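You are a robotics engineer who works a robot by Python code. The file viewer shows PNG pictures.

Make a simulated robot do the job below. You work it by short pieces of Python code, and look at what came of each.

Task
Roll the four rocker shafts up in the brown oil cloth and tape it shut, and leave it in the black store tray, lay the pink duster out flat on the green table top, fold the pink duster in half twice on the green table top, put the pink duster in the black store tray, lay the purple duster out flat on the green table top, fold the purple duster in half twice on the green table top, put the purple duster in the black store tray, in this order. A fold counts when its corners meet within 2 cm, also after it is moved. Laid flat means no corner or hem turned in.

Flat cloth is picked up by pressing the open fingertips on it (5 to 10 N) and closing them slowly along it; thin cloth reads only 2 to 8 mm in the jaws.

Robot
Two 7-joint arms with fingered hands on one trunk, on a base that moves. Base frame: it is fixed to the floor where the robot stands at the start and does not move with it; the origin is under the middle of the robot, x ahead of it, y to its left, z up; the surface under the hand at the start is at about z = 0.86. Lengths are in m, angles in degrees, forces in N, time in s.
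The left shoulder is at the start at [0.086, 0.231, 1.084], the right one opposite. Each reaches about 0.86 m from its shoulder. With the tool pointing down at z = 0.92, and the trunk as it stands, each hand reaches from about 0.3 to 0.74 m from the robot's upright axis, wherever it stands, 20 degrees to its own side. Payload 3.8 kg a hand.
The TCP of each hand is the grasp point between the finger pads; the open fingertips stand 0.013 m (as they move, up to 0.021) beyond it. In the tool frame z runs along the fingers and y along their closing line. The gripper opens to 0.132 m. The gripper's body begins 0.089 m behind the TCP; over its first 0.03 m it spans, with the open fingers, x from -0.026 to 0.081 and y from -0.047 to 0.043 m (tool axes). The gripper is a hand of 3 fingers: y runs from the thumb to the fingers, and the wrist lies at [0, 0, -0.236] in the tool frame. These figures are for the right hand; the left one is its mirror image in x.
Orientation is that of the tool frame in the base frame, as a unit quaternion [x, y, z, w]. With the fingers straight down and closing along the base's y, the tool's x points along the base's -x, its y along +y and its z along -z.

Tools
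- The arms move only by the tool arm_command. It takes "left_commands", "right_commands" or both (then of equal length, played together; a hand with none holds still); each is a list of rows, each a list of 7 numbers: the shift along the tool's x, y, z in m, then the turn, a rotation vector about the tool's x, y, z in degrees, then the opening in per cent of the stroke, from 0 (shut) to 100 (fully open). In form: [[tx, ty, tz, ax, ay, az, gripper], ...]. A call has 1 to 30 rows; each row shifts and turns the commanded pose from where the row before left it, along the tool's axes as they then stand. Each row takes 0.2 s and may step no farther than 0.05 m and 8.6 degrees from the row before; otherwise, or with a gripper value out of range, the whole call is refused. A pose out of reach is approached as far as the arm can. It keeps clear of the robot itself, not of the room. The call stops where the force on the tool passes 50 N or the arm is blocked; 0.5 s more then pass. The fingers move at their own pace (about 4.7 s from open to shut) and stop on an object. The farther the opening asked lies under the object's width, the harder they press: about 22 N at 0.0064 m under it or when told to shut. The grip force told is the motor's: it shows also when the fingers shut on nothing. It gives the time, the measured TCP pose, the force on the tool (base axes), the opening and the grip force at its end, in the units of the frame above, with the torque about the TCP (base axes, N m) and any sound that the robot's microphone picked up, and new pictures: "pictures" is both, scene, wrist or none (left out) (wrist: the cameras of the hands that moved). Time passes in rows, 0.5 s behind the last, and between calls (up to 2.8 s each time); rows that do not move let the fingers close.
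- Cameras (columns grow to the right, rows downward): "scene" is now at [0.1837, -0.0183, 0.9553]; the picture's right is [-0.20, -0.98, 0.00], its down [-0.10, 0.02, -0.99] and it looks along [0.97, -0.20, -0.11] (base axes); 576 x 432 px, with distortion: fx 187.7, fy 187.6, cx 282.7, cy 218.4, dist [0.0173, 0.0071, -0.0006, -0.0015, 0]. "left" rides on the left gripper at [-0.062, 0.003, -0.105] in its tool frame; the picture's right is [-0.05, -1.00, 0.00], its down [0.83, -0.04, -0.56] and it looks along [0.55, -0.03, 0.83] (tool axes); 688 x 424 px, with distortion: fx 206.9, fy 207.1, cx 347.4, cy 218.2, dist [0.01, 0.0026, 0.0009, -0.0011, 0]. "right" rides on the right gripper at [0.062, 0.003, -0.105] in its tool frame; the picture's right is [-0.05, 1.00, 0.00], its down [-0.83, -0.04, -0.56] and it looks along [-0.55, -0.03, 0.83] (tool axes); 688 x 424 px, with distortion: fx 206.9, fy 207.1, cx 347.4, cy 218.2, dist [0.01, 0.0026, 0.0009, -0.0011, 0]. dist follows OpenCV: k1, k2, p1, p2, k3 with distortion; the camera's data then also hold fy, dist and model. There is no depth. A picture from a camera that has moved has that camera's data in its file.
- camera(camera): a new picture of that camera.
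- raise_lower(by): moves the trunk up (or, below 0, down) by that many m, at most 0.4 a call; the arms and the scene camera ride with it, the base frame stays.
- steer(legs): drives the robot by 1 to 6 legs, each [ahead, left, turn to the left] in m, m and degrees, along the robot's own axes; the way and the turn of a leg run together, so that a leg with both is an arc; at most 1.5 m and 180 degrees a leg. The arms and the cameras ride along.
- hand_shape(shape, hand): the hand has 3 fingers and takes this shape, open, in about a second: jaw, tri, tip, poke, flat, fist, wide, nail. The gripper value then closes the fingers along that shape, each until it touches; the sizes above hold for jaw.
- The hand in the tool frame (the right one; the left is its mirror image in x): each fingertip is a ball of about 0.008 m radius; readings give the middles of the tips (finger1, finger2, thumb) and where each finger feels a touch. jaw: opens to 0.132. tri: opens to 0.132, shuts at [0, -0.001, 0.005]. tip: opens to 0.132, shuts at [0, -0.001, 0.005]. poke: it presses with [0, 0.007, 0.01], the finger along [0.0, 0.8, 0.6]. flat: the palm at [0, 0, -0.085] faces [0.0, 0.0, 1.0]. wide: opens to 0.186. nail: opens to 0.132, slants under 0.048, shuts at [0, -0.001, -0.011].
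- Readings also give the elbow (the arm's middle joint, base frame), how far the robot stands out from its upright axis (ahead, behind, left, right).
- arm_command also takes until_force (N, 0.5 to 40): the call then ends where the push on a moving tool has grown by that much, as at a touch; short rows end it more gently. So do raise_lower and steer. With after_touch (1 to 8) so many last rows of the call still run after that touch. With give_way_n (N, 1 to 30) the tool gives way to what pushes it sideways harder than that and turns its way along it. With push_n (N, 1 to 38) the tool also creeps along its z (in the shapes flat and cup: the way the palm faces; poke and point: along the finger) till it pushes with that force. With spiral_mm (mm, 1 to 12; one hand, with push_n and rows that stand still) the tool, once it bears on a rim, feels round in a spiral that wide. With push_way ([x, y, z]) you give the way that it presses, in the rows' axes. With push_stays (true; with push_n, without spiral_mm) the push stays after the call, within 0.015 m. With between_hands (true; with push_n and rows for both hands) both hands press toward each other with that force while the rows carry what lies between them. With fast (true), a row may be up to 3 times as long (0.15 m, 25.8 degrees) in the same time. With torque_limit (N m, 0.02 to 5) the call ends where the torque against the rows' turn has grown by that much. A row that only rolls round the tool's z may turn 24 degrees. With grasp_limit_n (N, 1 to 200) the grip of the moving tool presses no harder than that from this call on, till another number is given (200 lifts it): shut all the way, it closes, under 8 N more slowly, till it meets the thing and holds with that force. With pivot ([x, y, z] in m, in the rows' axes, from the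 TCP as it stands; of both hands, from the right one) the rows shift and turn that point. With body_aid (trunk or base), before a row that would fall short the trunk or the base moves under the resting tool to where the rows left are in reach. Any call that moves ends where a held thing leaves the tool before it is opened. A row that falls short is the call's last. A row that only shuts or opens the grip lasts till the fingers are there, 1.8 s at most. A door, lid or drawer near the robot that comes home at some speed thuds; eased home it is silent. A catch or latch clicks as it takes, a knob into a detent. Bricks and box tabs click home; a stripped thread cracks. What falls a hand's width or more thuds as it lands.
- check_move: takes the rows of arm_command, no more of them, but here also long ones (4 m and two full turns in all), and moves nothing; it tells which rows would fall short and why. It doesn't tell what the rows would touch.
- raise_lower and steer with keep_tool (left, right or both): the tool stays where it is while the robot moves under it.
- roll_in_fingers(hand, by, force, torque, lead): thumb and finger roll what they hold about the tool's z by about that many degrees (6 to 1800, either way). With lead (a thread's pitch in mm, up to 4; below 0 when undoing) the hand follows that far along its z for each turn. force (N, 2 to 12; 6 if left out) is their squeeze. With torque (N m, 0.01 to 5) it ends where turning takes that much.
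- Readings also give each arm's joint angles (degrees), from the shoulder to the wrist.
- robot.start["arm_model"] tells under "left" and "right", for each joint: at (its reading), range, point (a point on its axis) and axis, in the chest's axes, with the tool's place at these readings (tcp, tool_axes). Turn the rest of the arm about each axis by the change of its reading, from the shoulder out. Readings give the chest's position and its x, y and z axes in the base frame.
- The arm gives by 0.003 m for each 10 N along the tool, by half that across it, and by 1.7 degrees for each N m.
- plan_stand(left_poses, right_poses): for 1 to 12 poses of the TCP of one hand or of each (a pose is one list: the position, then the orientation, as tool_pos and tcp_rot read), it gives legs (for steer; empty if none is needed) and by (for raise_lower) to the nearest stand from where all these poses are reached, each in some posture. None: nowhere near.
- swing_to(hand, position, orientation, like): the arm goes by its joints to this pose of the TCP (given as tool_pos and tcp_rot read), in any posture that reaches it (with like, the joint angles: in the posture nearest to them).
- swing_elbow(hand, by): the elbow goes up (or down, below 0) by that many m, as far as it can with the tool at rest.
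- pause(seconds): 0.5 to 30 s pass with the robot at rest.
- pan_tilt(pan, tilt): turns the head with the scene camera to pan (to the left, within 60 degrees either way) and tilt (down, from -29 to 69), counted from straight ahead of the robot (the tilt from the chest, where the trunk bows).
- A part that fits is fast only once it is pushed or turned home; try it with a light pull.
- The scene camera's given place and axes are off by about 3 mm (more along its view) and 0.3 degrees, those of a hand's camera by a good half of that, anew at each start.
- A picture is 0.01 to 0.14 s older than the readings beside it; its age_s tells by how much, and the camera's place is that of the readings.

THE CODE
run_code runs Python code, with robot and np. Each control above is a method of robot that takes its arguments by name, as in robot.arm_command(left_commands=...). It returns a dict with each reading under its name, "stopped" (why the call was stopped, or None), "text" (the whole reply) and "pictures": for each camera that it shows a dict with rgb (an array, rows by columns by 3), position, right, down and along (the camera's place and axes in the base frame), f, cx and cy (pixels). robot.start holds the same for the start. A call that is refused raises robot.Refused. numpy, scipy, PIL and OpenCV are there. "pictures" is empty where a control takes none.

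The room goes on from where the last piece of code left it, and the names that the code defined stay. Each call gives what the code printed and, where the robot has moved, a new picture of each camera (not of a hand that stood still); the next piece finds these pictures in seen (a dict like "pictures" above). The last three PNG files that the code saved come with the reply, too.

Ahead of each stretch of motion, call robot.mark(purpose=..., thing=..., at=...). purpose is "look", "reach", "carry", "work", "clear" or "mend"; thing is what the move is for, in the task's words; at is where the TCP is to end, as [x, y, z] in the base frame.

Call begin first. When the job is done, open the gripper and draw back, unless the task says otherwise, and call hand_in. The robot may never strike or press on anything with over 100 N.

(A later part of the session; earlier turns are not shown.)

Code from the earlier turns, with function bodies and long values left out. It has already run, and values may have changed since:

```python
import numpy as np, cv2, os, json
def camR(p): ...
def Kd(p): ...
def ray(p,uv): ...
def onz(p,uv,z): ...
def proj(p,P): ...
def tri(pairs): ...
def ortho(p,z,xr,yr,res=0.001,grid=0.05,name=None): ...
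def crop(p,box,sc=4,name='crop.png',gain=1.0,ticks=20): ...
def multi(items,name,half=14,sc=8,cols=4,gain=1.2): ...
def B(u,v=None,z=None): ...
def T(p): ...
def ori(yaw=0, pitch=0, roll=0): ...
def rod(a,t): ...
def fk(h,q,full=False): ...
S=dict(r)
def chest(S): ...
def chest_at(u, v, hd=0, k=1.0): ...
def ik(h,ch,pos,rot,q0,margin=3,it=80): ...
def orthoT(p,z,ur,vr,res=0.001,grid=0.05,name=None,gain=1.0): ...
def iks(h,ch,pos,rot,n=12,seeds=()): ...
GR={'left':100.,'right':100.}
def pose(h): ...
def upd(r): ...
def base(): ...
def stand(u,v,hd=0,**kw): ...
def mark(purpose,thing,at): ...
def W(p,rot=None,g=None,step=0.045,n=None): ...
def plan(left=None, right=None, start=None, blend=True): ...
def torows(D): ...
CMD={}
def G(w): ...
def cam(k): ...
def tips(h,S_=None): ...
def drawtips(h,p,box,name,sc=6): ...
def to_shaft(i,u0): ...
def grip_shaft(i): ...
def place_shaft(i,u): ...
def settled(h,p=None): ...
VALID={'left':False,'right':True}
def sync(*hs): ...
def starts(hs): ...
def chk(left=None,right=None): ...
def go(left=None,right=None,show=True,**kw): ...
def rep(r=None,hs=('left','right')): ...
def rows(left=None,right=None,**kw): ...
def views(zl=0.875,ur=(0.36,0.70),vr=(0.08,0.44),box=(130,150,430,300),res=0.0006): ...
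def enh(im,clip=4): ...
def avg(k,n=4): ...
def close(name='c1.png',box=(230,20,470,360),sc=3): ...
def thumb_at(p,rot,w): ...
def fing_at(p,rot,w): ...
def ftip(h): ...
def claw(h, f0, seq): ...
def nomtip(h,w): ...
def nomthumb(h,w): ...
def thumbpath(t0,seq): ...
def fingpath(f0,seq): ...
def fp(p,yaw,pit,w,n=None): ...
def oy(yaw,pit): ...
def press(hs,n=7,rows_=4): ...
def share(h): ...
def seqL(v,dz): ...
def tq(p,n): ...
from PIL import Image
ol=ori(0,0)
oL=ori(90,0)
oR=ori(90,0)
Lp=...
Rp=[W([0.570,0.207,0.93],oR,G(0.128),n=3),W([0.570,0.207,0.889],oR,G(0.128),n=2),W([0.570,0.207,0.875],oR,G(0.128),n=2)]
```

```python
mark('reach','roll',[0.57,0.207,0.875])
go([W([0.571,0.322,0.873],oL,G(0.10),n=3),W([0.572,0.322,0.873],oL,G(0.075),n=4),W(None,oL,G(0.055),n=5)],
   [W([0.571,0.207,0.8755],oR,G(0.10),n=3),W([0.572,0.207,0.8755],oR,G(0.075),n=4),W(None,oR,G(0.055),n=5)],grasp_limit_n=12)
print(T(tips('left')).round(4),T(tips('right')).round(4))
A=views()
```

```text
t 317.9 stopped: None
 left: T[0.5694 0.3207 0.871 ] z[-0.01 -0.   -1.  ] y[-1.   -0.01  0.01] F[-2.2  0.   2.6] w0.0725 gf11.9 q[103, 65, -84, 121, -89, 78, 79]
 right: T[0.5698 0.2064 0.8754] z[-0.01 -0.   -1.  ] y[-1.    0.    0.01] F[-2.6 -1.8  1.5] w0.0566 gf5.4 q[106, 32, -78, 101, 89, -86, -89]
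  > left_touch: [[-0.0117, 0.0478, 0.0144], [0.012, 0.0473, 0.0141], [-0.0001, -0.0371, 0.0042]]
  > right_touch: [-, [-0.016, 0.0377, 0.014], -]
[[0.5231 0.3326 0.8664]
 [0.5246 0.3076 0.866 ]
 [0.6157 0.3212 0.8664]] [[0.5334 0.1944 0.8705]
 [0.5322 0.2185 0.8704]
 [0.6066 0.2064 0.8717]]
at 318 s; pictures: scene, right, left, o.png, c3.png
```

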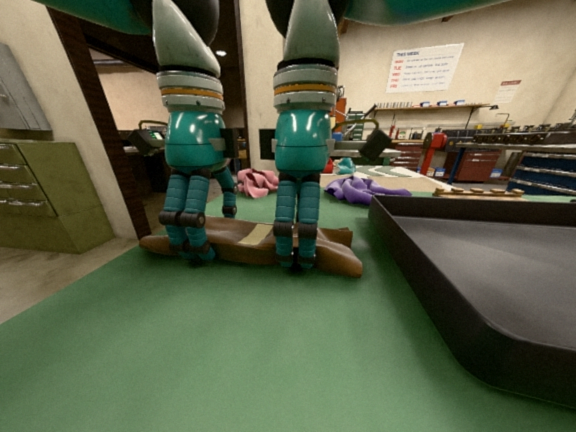

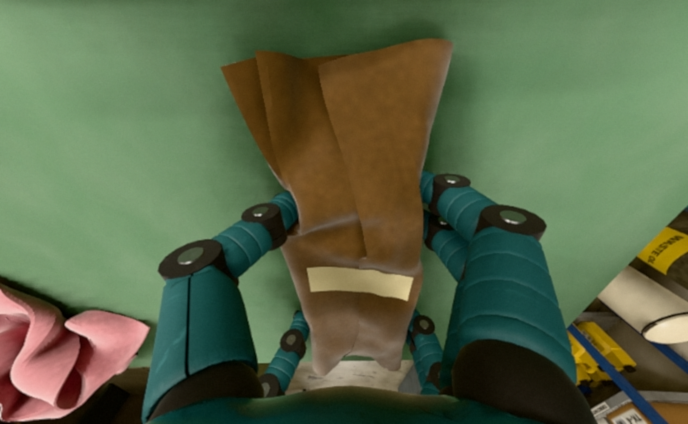

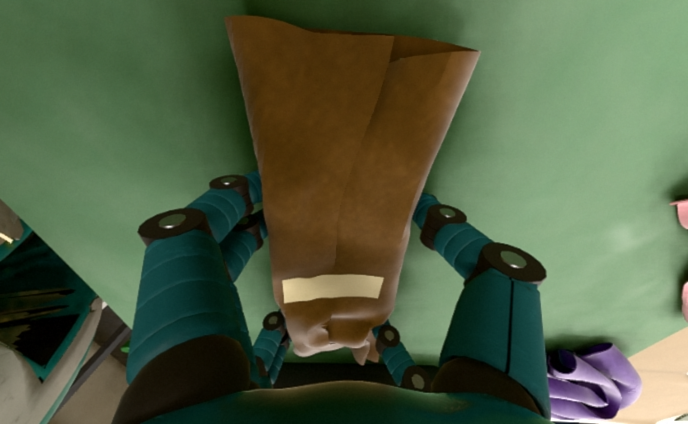

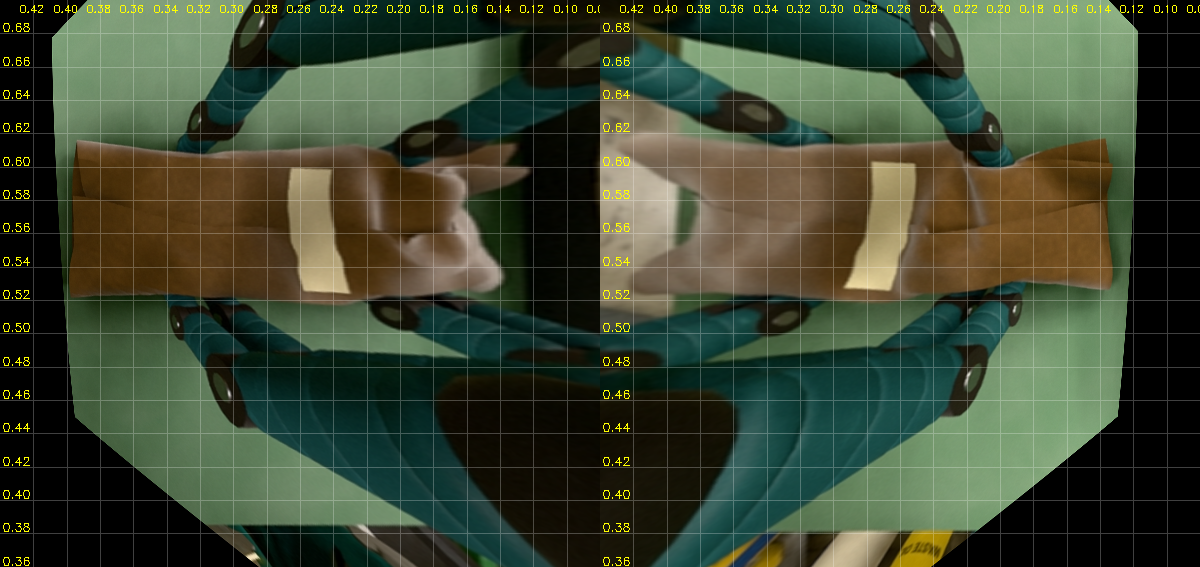

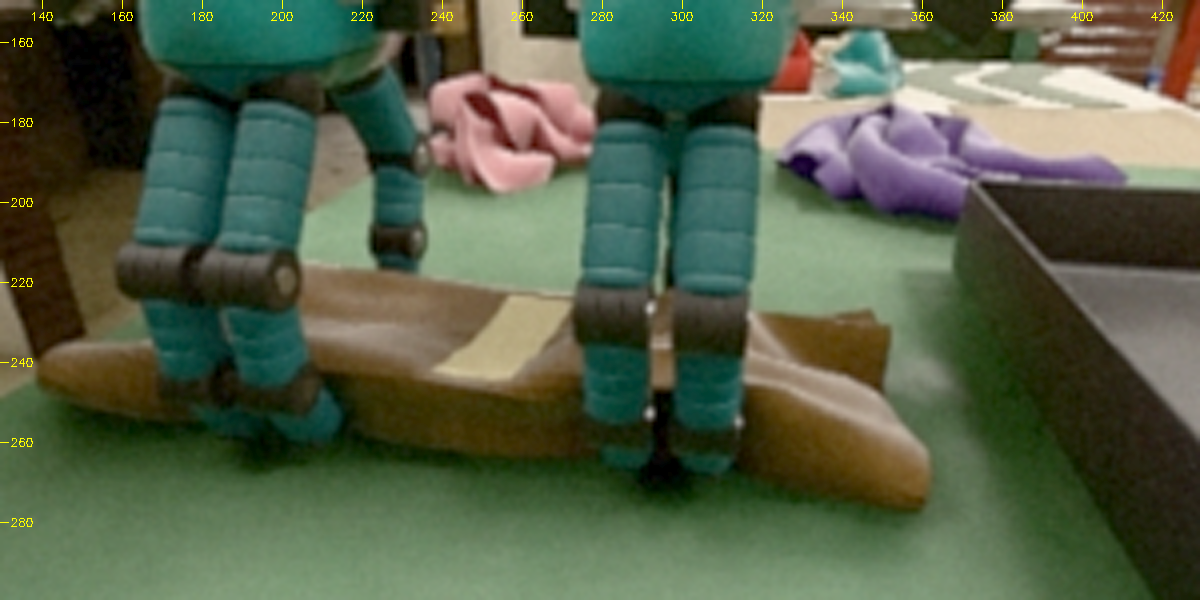

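```python
a=avg('left');b=avg('right');c=avg('scene')
Image.fromarray(np.hstack([enh(crop(a,(210,0,500,380),3,None,1.3,20),4),enh(crop(b,(200,20,490,400),3,None,1.3,20),4)])).save('c1.png')
Image.fromarray(enh(crop(c,(130,195,380,290),7,None,1.4,10),3)).save('c2.png')
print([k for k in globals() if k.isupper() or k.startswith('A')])
```

```text
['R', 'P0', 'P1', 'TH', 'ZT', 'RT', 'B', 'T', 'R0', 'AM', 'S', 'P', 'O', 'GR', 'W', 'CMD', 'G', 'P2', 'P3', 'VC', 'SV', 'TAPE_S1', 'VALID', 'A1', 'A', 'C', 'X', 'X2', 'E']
at 318 s; pictures: c1.png, c2.png
```

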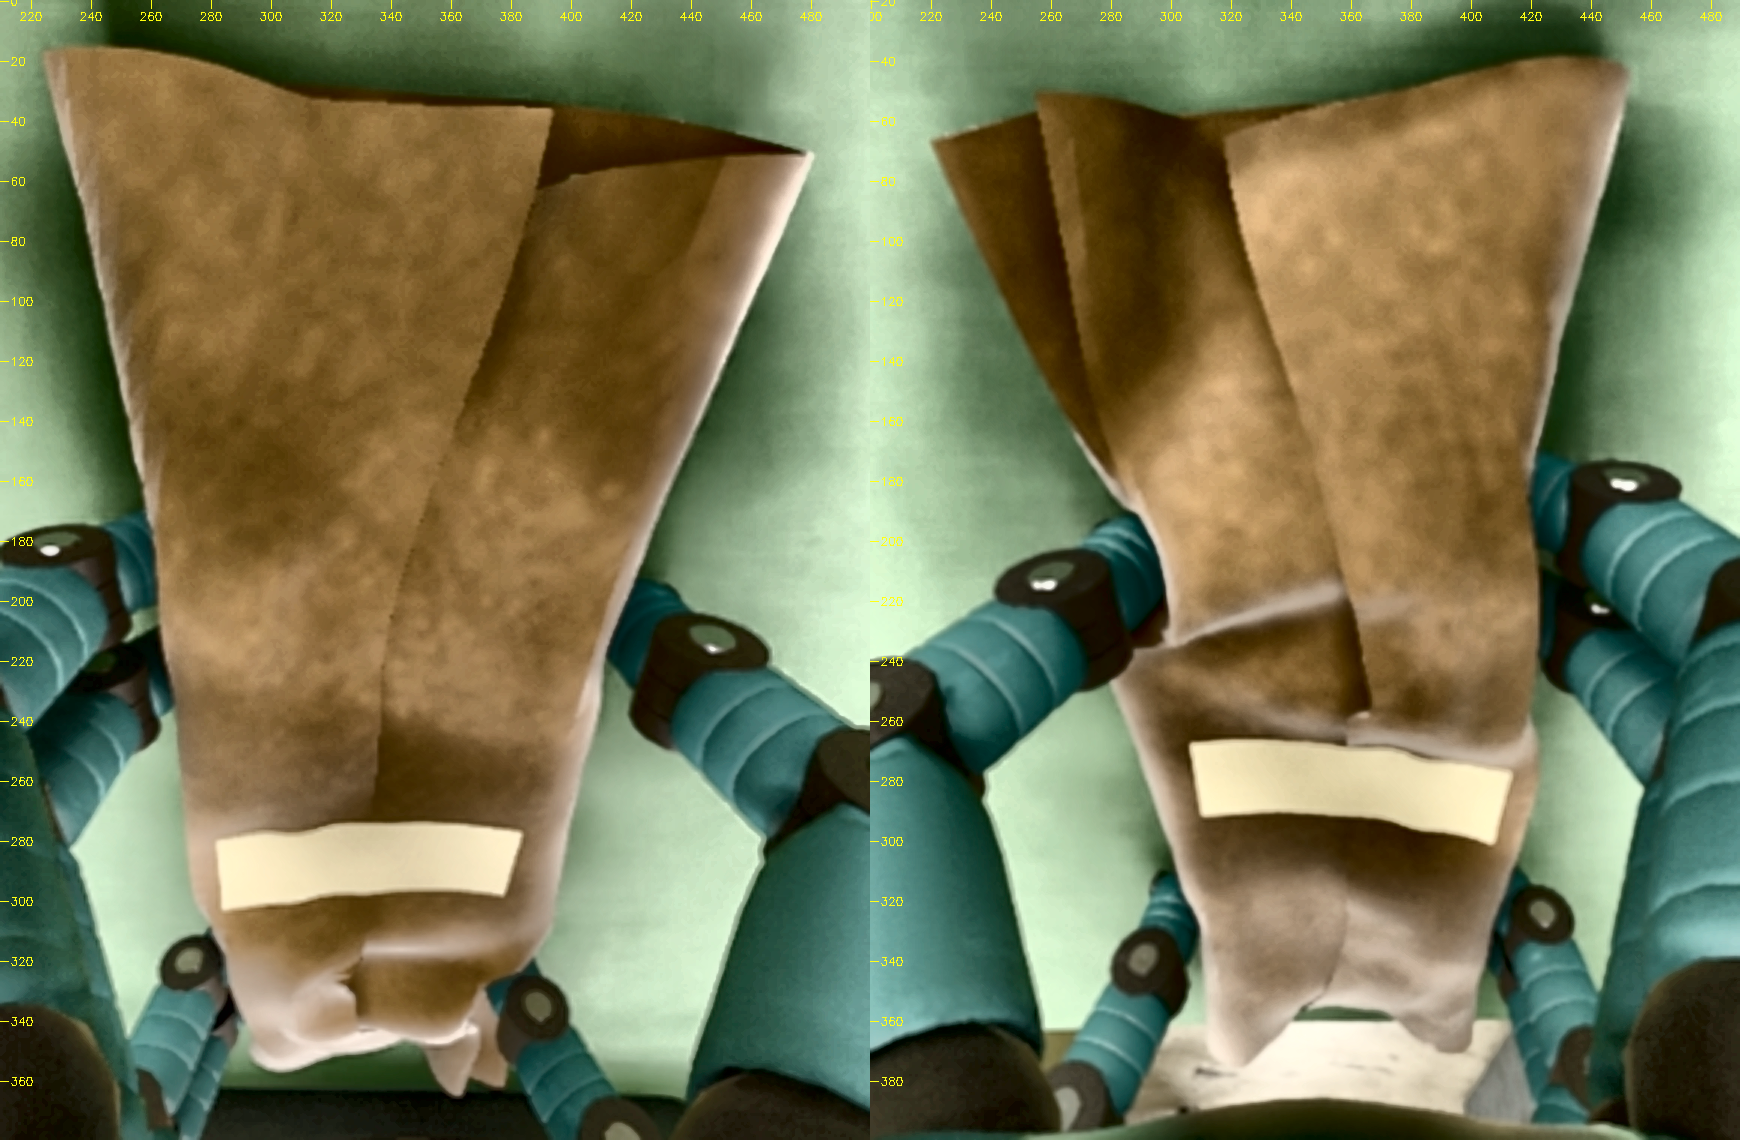

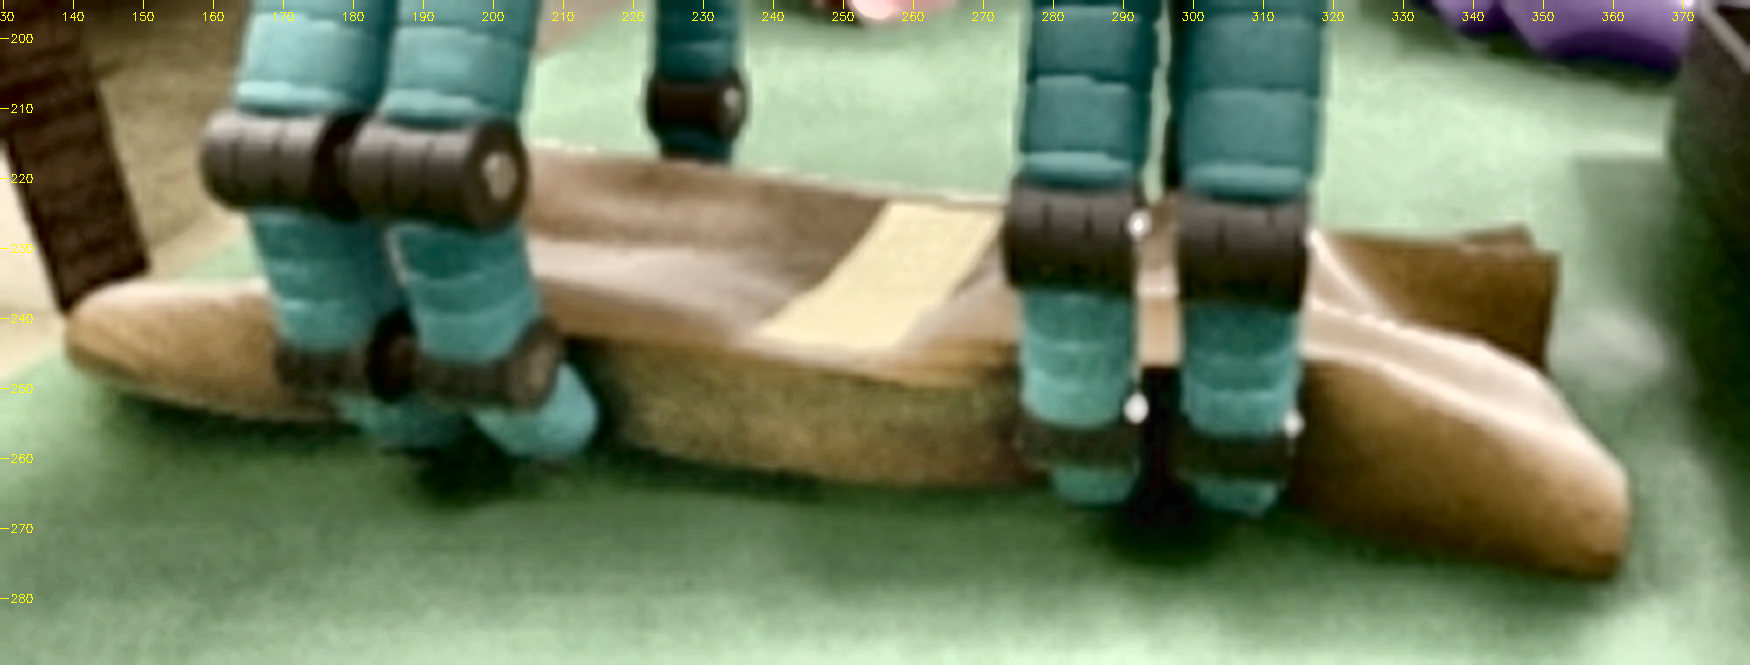

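```python
for nm,l,r_,s_ in [('near+',(282,279),(408,301),(236.5,243)),('near-',(284,303),(414,276),(257,244.5)),('far+',(384,278),(310,292),(257,223.5)),('far-',(378,299),(306,267),(273,224.5))]:
    X,e=tri([(a,l),(b,r_)]);X2,e2=tri([(a,l),(c,s_)]);X3,e3=tri([(b,r_),(c,s_)]);print(nm,T(X).round(4),e,T(X2).round(4),T(X3).round(4))
for z in (0.88,0.89,0.90):
    print(z,[T(onz(b,uv,z)).round(3)[:2] for uv in[(355,215),(300,232),(365,257),(350,180)]],[T(onz(a,uv,z)).round(3)[:2] for uv in[(331,316),(380,316),(329,340),(365,340)]])
print(S['left_wrist_torque'],S['right_wrist_torque'])
```

```text
near+ [0.5317 0.2769 0.8898] [0.0003, 0.0003] [0.53   0.2746 0.8863] [0.5305 0.2774 0.8868]
near- [0.5302 0.2515 0.8893] [0.0001, 0.0001] [0.5291 0.2498 0.8871] [0.5294 0.2516 0.8873]
far+ [0.6    0.272  0.8819] [0.0021, 0.0021] [0.5977 0.2716 0.8799] [0.6026 0.2748 0.8782]
far- [0.5993 0.2473 0.8808] [0.0019, 0.0019] [0.5974 0.2472 0.8798] [0.6016 0.2489 0.8784]
0.88 [array([0.566, 0.208]), array([0.6  , 0.219]), array([0.561, 0.242]), array([0.568, 0.187])] [array([0.563, 0.222]), array([0.602, 0.225]), array([0.561, 0.184]), array([0.594, 0.186])]
0.89 [array([0.567, 0.202]), array([0.597, 0.211]), array([0.562, 0.232]), array([0.568, 0.183])] [array([0.563, 0.239]), array([0.599, 0.241]), array([0.562, 0.205]), array([0.591, 0.207])]
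0.9 [array([0.567, 0.196]), array([0.594, 0.204]), array([0.562, 0.222]), array([0.568, 0.178])] [array([0.564, 0.256]), array([0.595, 0.258]), array([0.563, 0.225]), array([0.589, 0.227])]
[0.09, 0.15, 0.12] [0.11, 0.08, -0.03]
at 318 s; pictures: none, as the robot has not moved
```

```python
VALID['left']=VALID['right']=True
go([W(None,oL,G(0.02),n=6)],[W(None,oR,G(0.02),n=6)],grasp_limit_n=14)
print(T(tips('left')).round(4),T(tips('right')).round(4))
A=views()
```

```text
t 319.3 stopped: None
 left: T[0.5694 0.3208 0.8709] z[-0. -0. -1.] y[-1.   -0.01  0.  ] F[-2.2 -0.1  3. ] w0.0725 gf13.8 q[103, 65, -84, 121, -89, 78, 79]
 right: T[0.5698 0.2064 0.8755] z[-0.01 -0.   -1.  ] y[-1.    0.    0.01] F[-2.5 -2.   1.8] w0.0551 gf14.0 q[106, 32, -78, 101, 89, -86, -89]
  > left_touch: [[-0.0116, 0.0476, 0.0134], [0.0123, 0.0464, 0.0138], [0.0001, -0.0362, 0.0039]]
  > right_touch: [-, [-0.0172, 0.0384, 0.014], [-0.0001, -0.0282, 0.0043]]
[[0.5231 0.3327 0.8661]
 [0.5246 0.3077 0.8657]
 [0.6157 0.3213 0.8665]] [[0.5334 0.1944 0.8706]
 [0.5329 0.2189 0.8707]
 [0.6056 0.2062 0.8712]]
at 319 s; pictures: scene, o.png, c3.png
```

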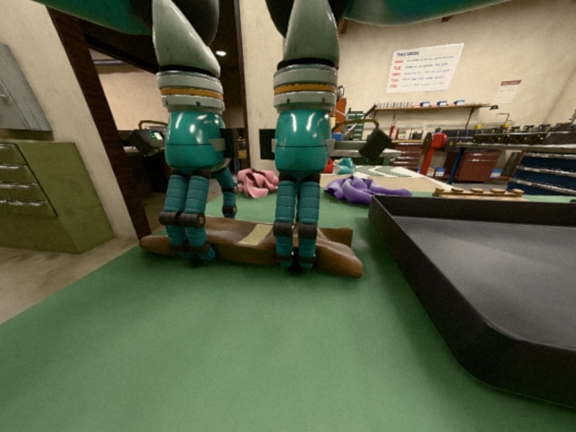

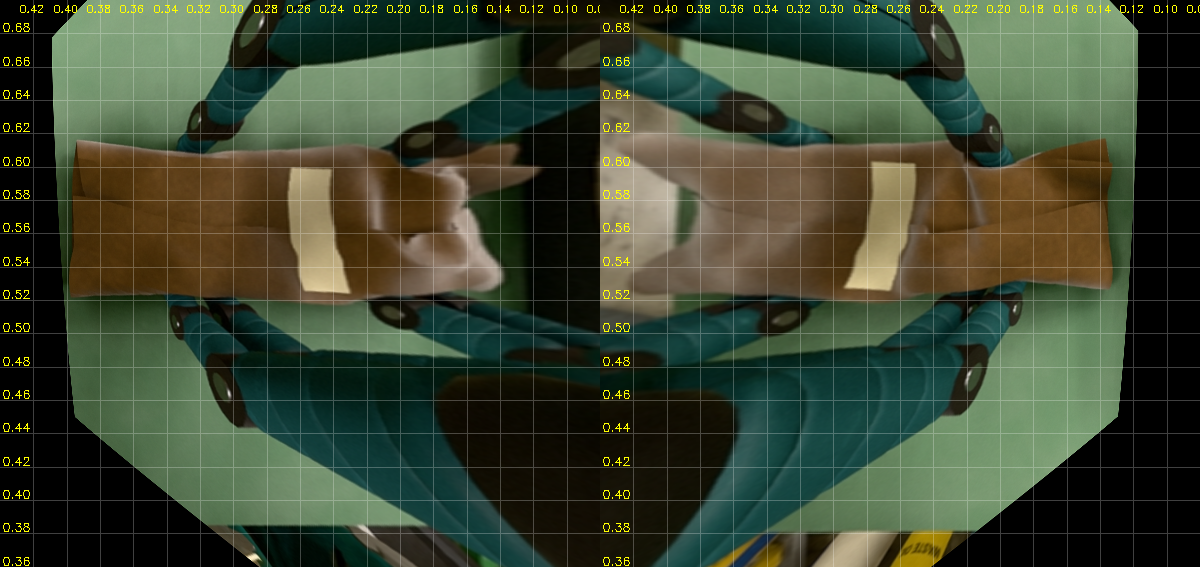

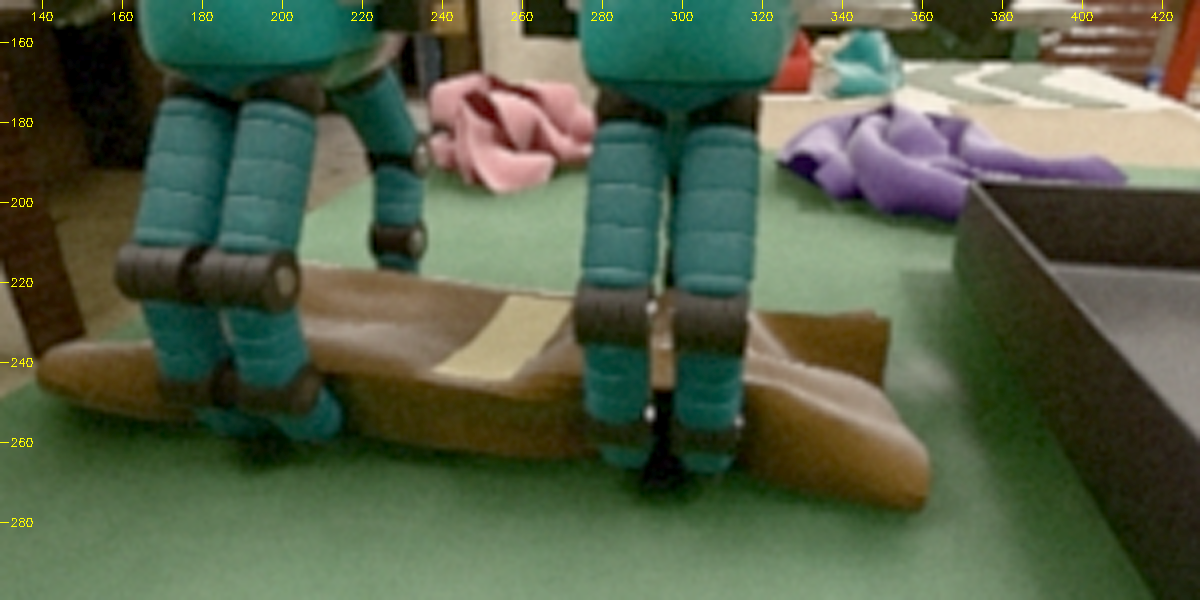

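```python
mark('carry','roll',[0.57,0.207,0.89])
go([W([0.570,0.322,0.888],oL,G(0.02),n=4),W(None,oL,G(0.02),n=3)],[W([0.570,0.207,0.891],oR,G(0.02),n=4),W(None,oR,G(0.02),n=3)],grasp_limit_n=16)
print(S['left_mean force'],S['right_mean force'],S['left_wrist_torque'],S['right_wrist_torque'])
A=views(zl=0.89)
```

```text
t 321.2 stopped: None
 left: T[0.569  0.3216 0.8831] z[ 0.  0. -1.] y[-1. -0.  0.] F[-0.1 -0.  -3.1] w0.0377 gf16.1 q[104, 66, -83, 122, -88, 79, 79]
 right: T[0.5701 0.2068 0.8922] z[ 0. -0. -1.] y[-1.    0.01 -0.  ] F[ 0.2 -0.9  4.2] w0.0259 gf16.3 q[107, 33, -77, 102, 91, -87, -88]
  > left_touch: [-, -, [0.0007, -0.0176, 0.0009]]
[0.54, -0.02, 1.68] [-0.38, -0.76, 3.87] [0.02, -0.01, 0.05] [0.1, -0.02, 0.01]
at 322 s; pictures: scene, right, left, o.png, c3.png
```

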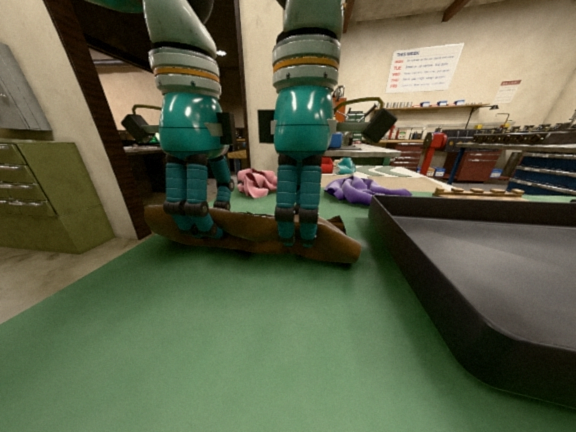

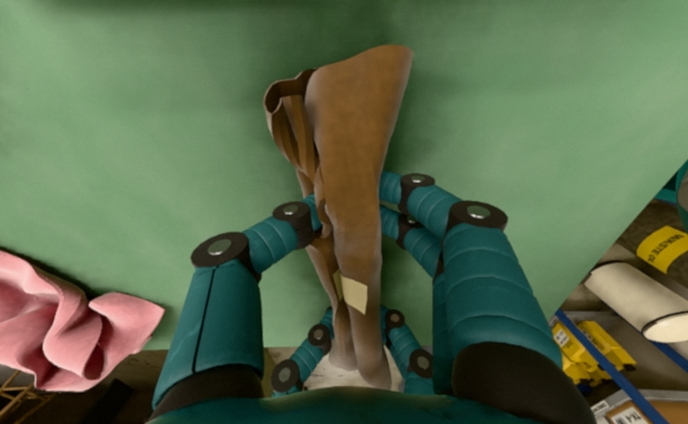

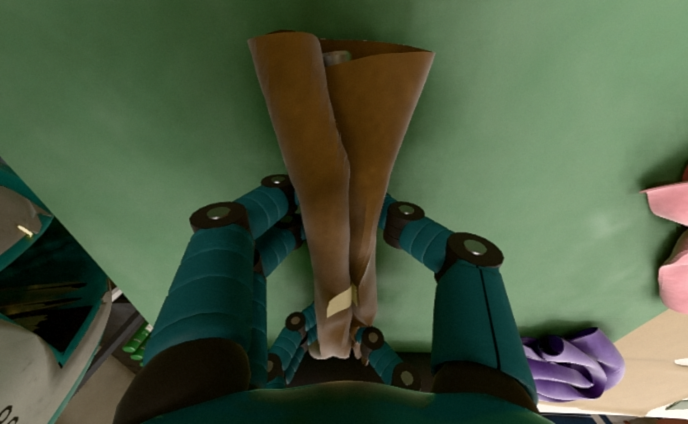

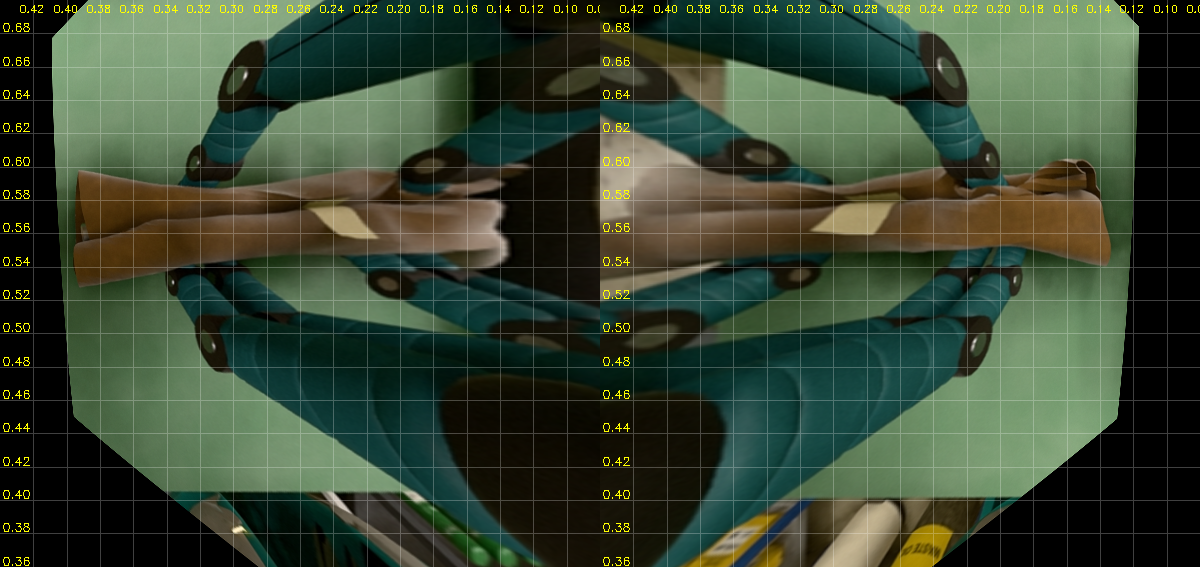

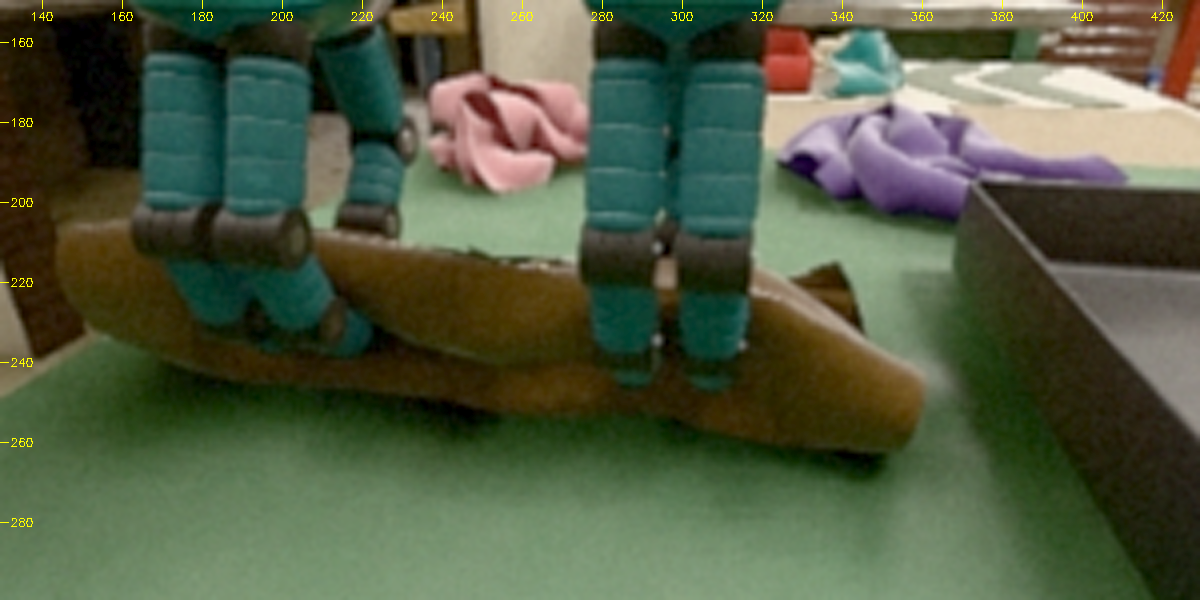

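```python
a=avg('left');b=avg('right');c=avg('scene')
Image.fromarray(np.hstack([enh(crop(a,(240,15,445,125),5,None,1.5,20),3)])).save('c1.png')
Image.fromarray(np.hstack([enh(crop(a,(290,240,400,370),6,None,1.4,10),3),enh(crop(b,(290,230,400,360),6,None,1.4,10),3)])).save('c2.png')
for z in (0.865,0.875,0.885): print(z,[T(onz(a,uv,z)).round(3)[:2] for uv in[(325,54),(350,54),(335,39),(250,39),(434,52)]])
r=upd(robot.pause(seconds=0.5));print(S['left_mean force'],S['right_mean force'],S['left_wrist_torque'],S['right_wrist_torque'])
```

```text
0.865 [array([0.554, 0.392]), array([0.566, 0.393]), array([0.559, 0.398]), array([0.52 , 0.395]), array([0.606, 0.396])]
0.875 [array([0.555, 0.391]), array([0.566, 0.392]), array([0.56 , 0.397]), array([0.524, 0.394]), array([0.603, 0.395])]
0.885 [array([0.556, 0.391]), array([0.566, 0.391]), array([0.56 , 0.395]), array([0.527, 0.393]), array([0.599, 0.394])]
[-0.95, 0.35, 2.66] [-0.69, -0.89, 4.65] [0.03, 0.03, 0.05] [0.08, -0.07, -0.01]
at 323 s; pictures: scene, c1.png, c2.png
```

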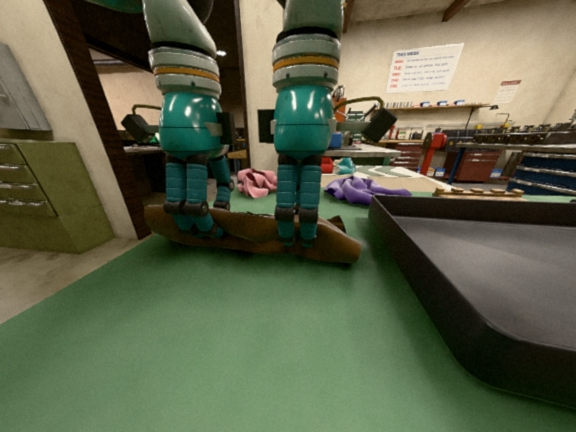

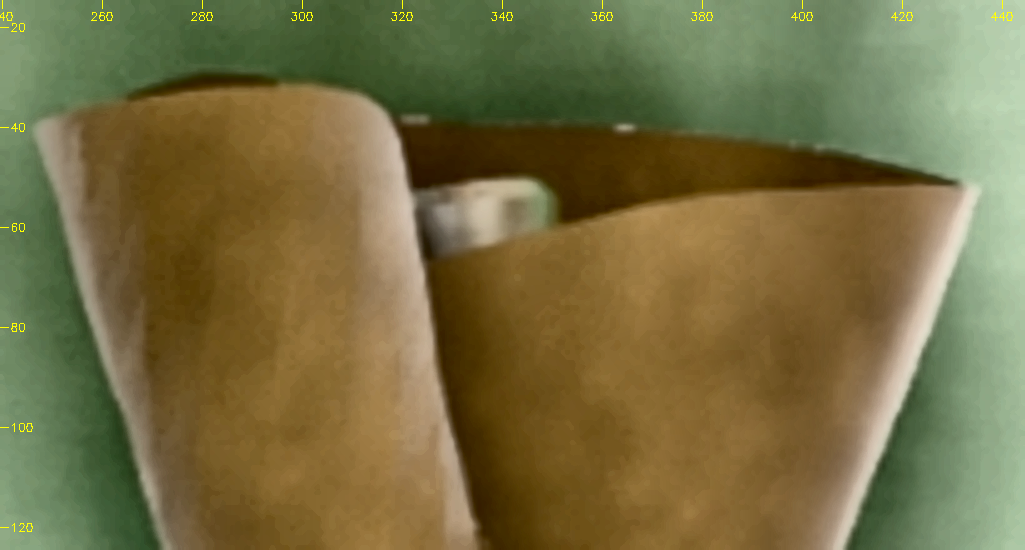

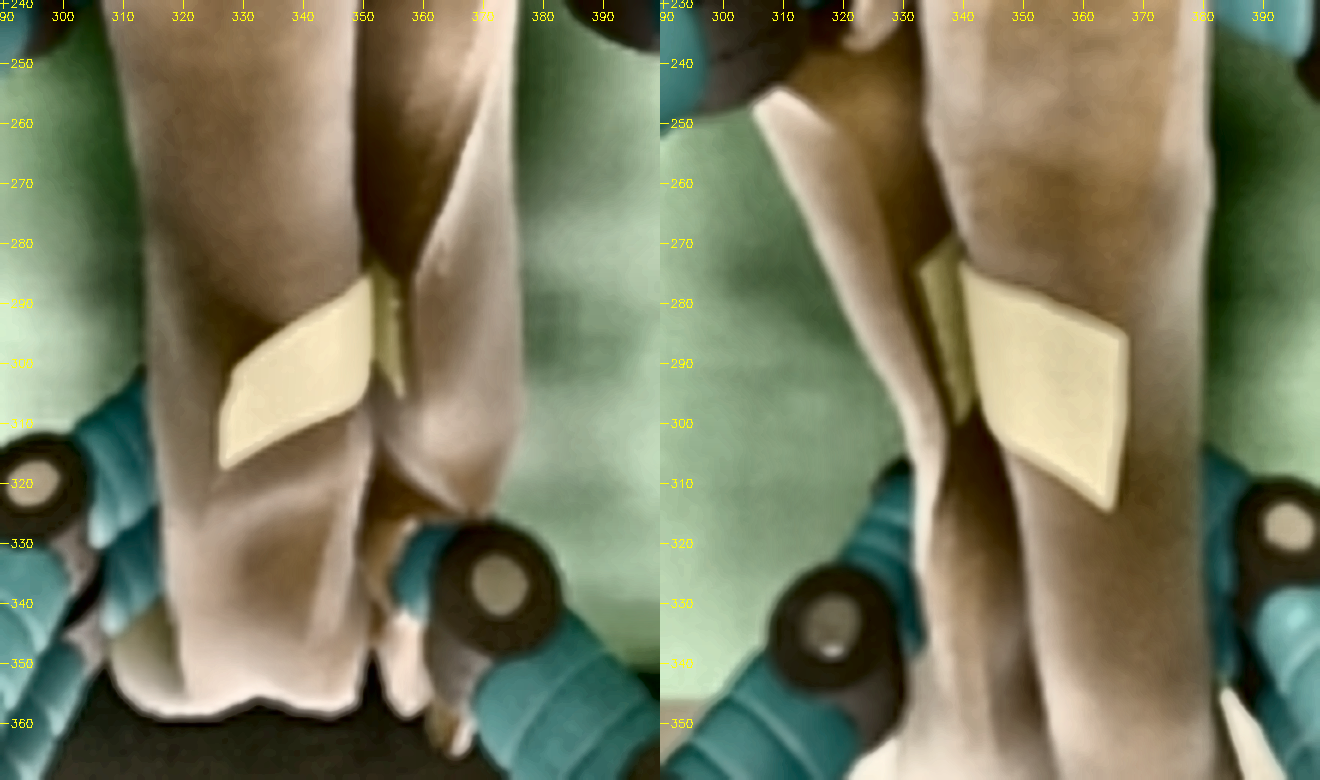

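```python
print(S['left_gripper_width'],S['right_gripper_width'],T(tips('left')).round(4),T(tips('right')).round(4))
VALID['left']=VALID['right']=True
go([W([0.570,0.322,0.908],oL,0,n=5),W(None,oL,0,n=3)],[W([0.570,0.207,0.907],oR,0,n=5),W(None,oR,0,n=3)],grasp_limit_n=20)
print(S['left_wrist_torque'],S['right_wrist_torque'])
A=views(zl=0.90);close(box=(230,15,450,380),sc=3)
```

```text
0.0233 0.0218 [[0.5492 0.3334 0.8801]
 [0.5528 0.3097 0.8815]
 [0.5871 0.3221 0.8824]] [[0.5527 0.1948 0.8871]
 [0.5521 0.2186 0.8875]
 [0.5869 0.2061 0.8903]]
t 324.9 stopped: None
 left: T[0.5693 0.3217 0.9047] z[ 0. -0. -1.] y[-1. -0. -0.] F[-0.   0.1 -7.3] w0.0192 gf19.6 q[106, 66, -81, 122, -85, 80, 79]
 right: T[0.5699 0.2065 0.907 ] z[-0.01 -0.   -1.  ] y[-1.    0.    0.01] F[-0.3 -0.5 -4.6] w0.0056 gf19.8 q[108, 34, -76, 102, 92, -88, -88]
  > left_touch: [-, [0.0107, 0.0085, 0.0056], [-0.0002, -0.0079, 0.004]]
[0.0, -0.03, 0.02] [0.08, -0.01, -0.01]
at 326 s; pictures: scene, right, left, o.png, c3.png, c1.png
```

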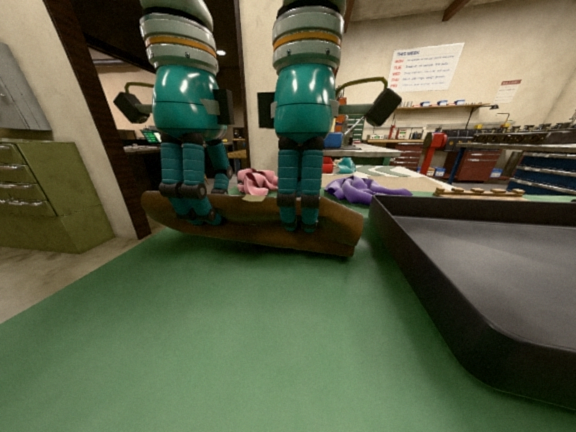

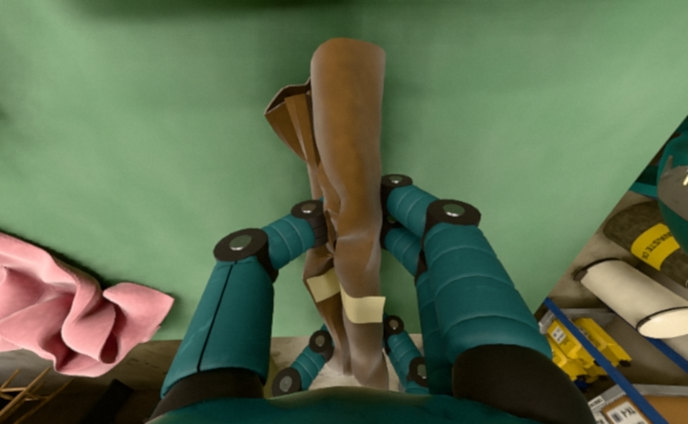

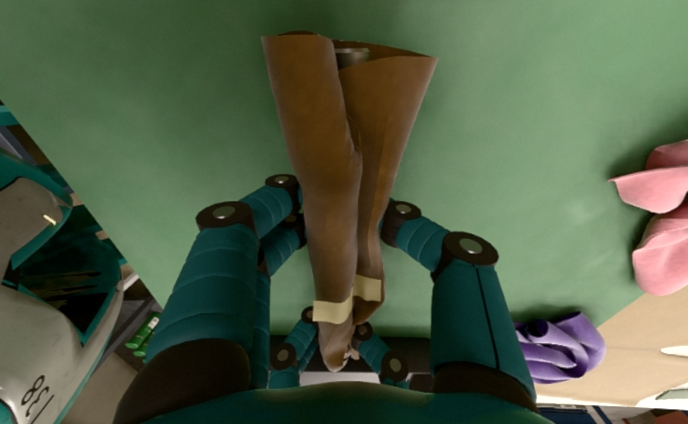

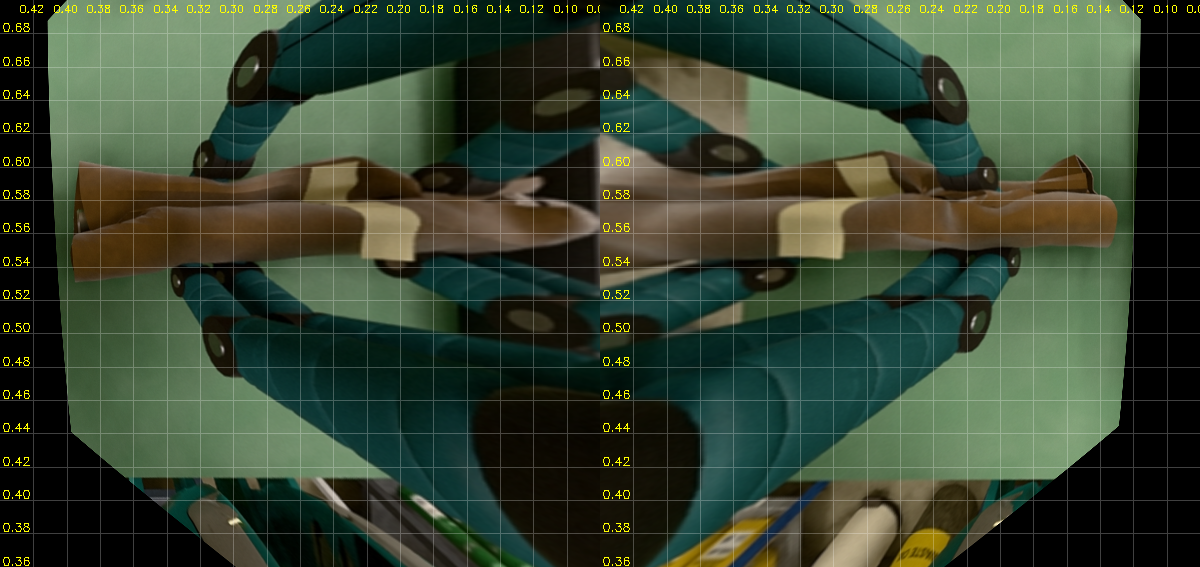

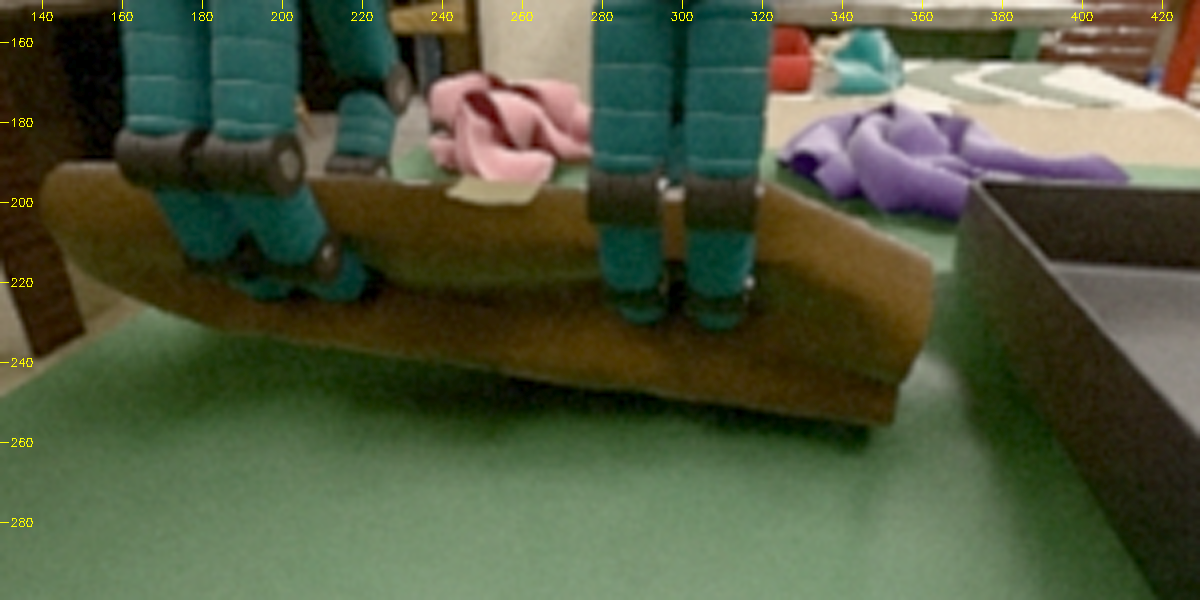

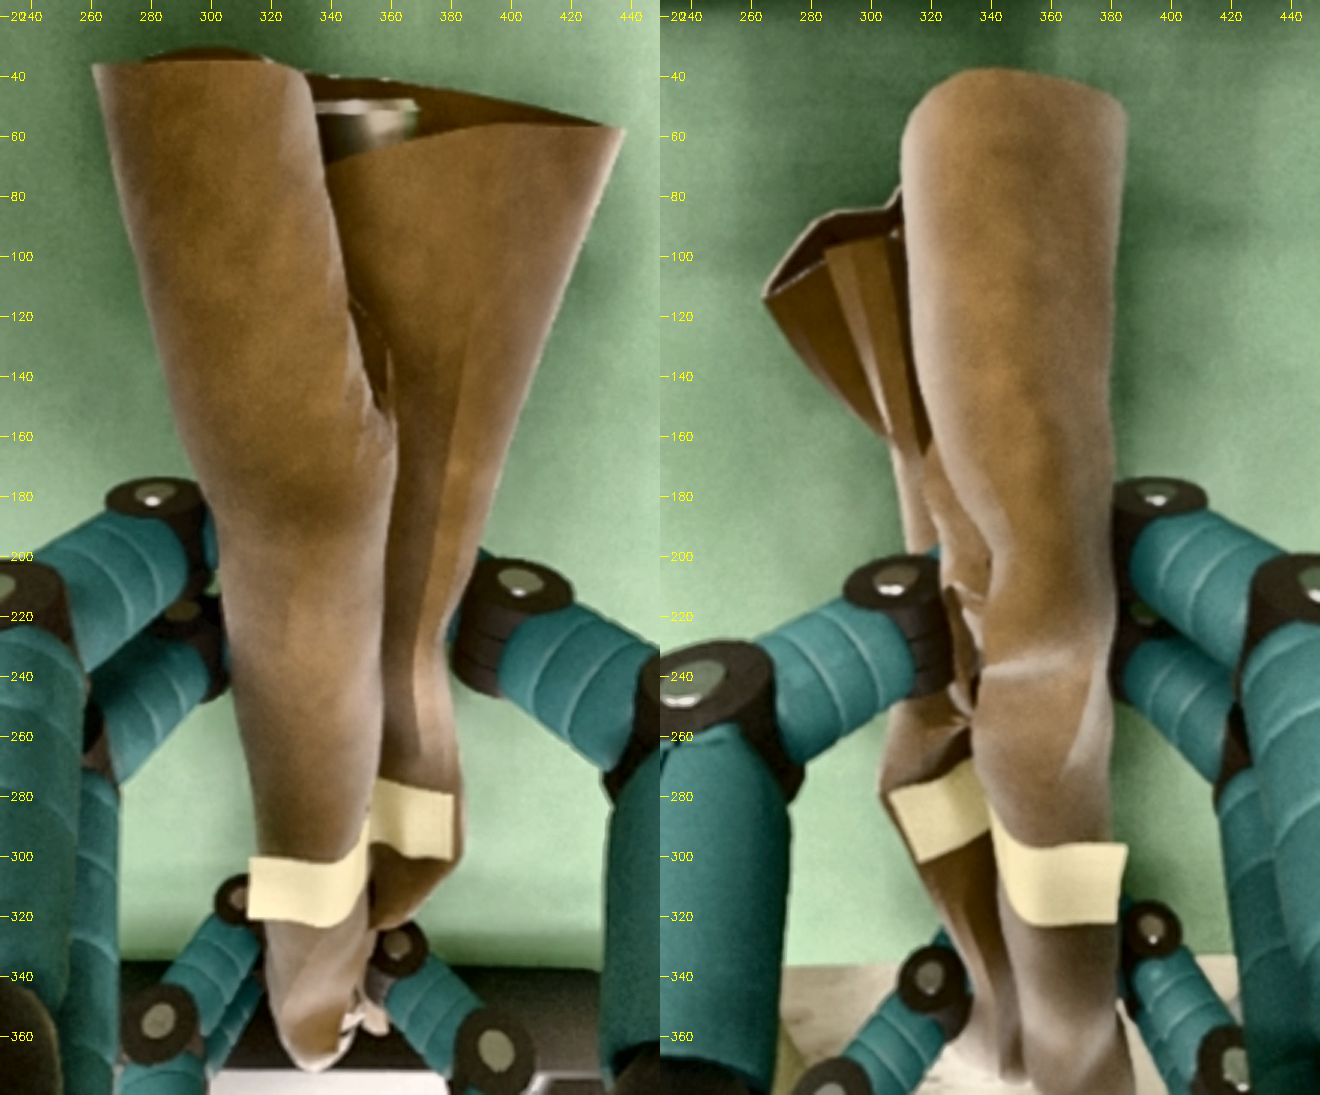

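```python
mark('carry','roll',[0.655,-0.171,0.905])
go([W([0.575,0.320,0.978],oL,0,n=6)],[W([0.575,0.205,0.977],oR,0,n=6)])
print(S['left_gripper_width'],S['right_gripper_width'])
if S['left_contact_force'][2]+S['right_contact_force'][2]<-9.5:
    r=stand(0.159,-0.116);VALID['left']=VALID['right']=False;rep(r)
A={k:cam(k) for k in('scene','left','right')}
a=orthoT(A['right'],0.905,(0.40,0.76),(-0.30,0.14),0.0007,0.02);b=orthoT(A['left'],0.902,(0.40,0.76),(-0.30,0.14),0.0007,0.02)
Image.fromarray(np.hstack([b,a])).save('o.png')
```

```text
t 327.6 stopped: None
 left: T[0.5739 0.3191 0.9743] z[ 0.  0. -1.] y[-1.   -0.01 -0.  ] F[ 0.2  0.5 -7.5] w0.0185 gf20.2 q[113, 68, -77, 119, -76, 86, 76]
 right: T[0.5754 0.2051 0.9757] z[-0.01 -0.   -1.  ] y[-1.    0.    0.01] F[-0.5 -1.1 -4.7] w0.0022 gf20.0 q[114, 35, -72, 100, 99, -93, -90]
  > left_touch: [[-0.0117, 0.0101, 0.0055], [0.0113, 0.0094, 0.0064], [-0.0004, -0.0088, 0.0056]]
0.0185 0.0022
base (array([ 0.1572, -0.1235]), np.float64(0.6))
t 337.6 stopped: None
 left: T[0.5739 0.027  0.9751] z[ 0.  0. -1.] y[-1.   -0.01 -0.  ] F[ 0.2 -0.5 -6.7] w0.0185 gf20.3 q[113, 68, -77, 119, -76, 86, 76]
 right: T[ 0.5759 -0.0867  0.9765] z[-0.01 -0.   -1.  ] y[-1.   -0.    0.01] F[-0.2 -1.8 -4.4] w0.0022 gf20.3 q[114, 35, -71, 100, 100, -93, -90]
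  > left_touch: [[-0.0128, 0.011, 0.0057], [0.0108, 0.0084, 0.0052], [-0.0007, -0.0096, 0.0048]]
at 338 s; pictures: scene, right, left, o.png
```

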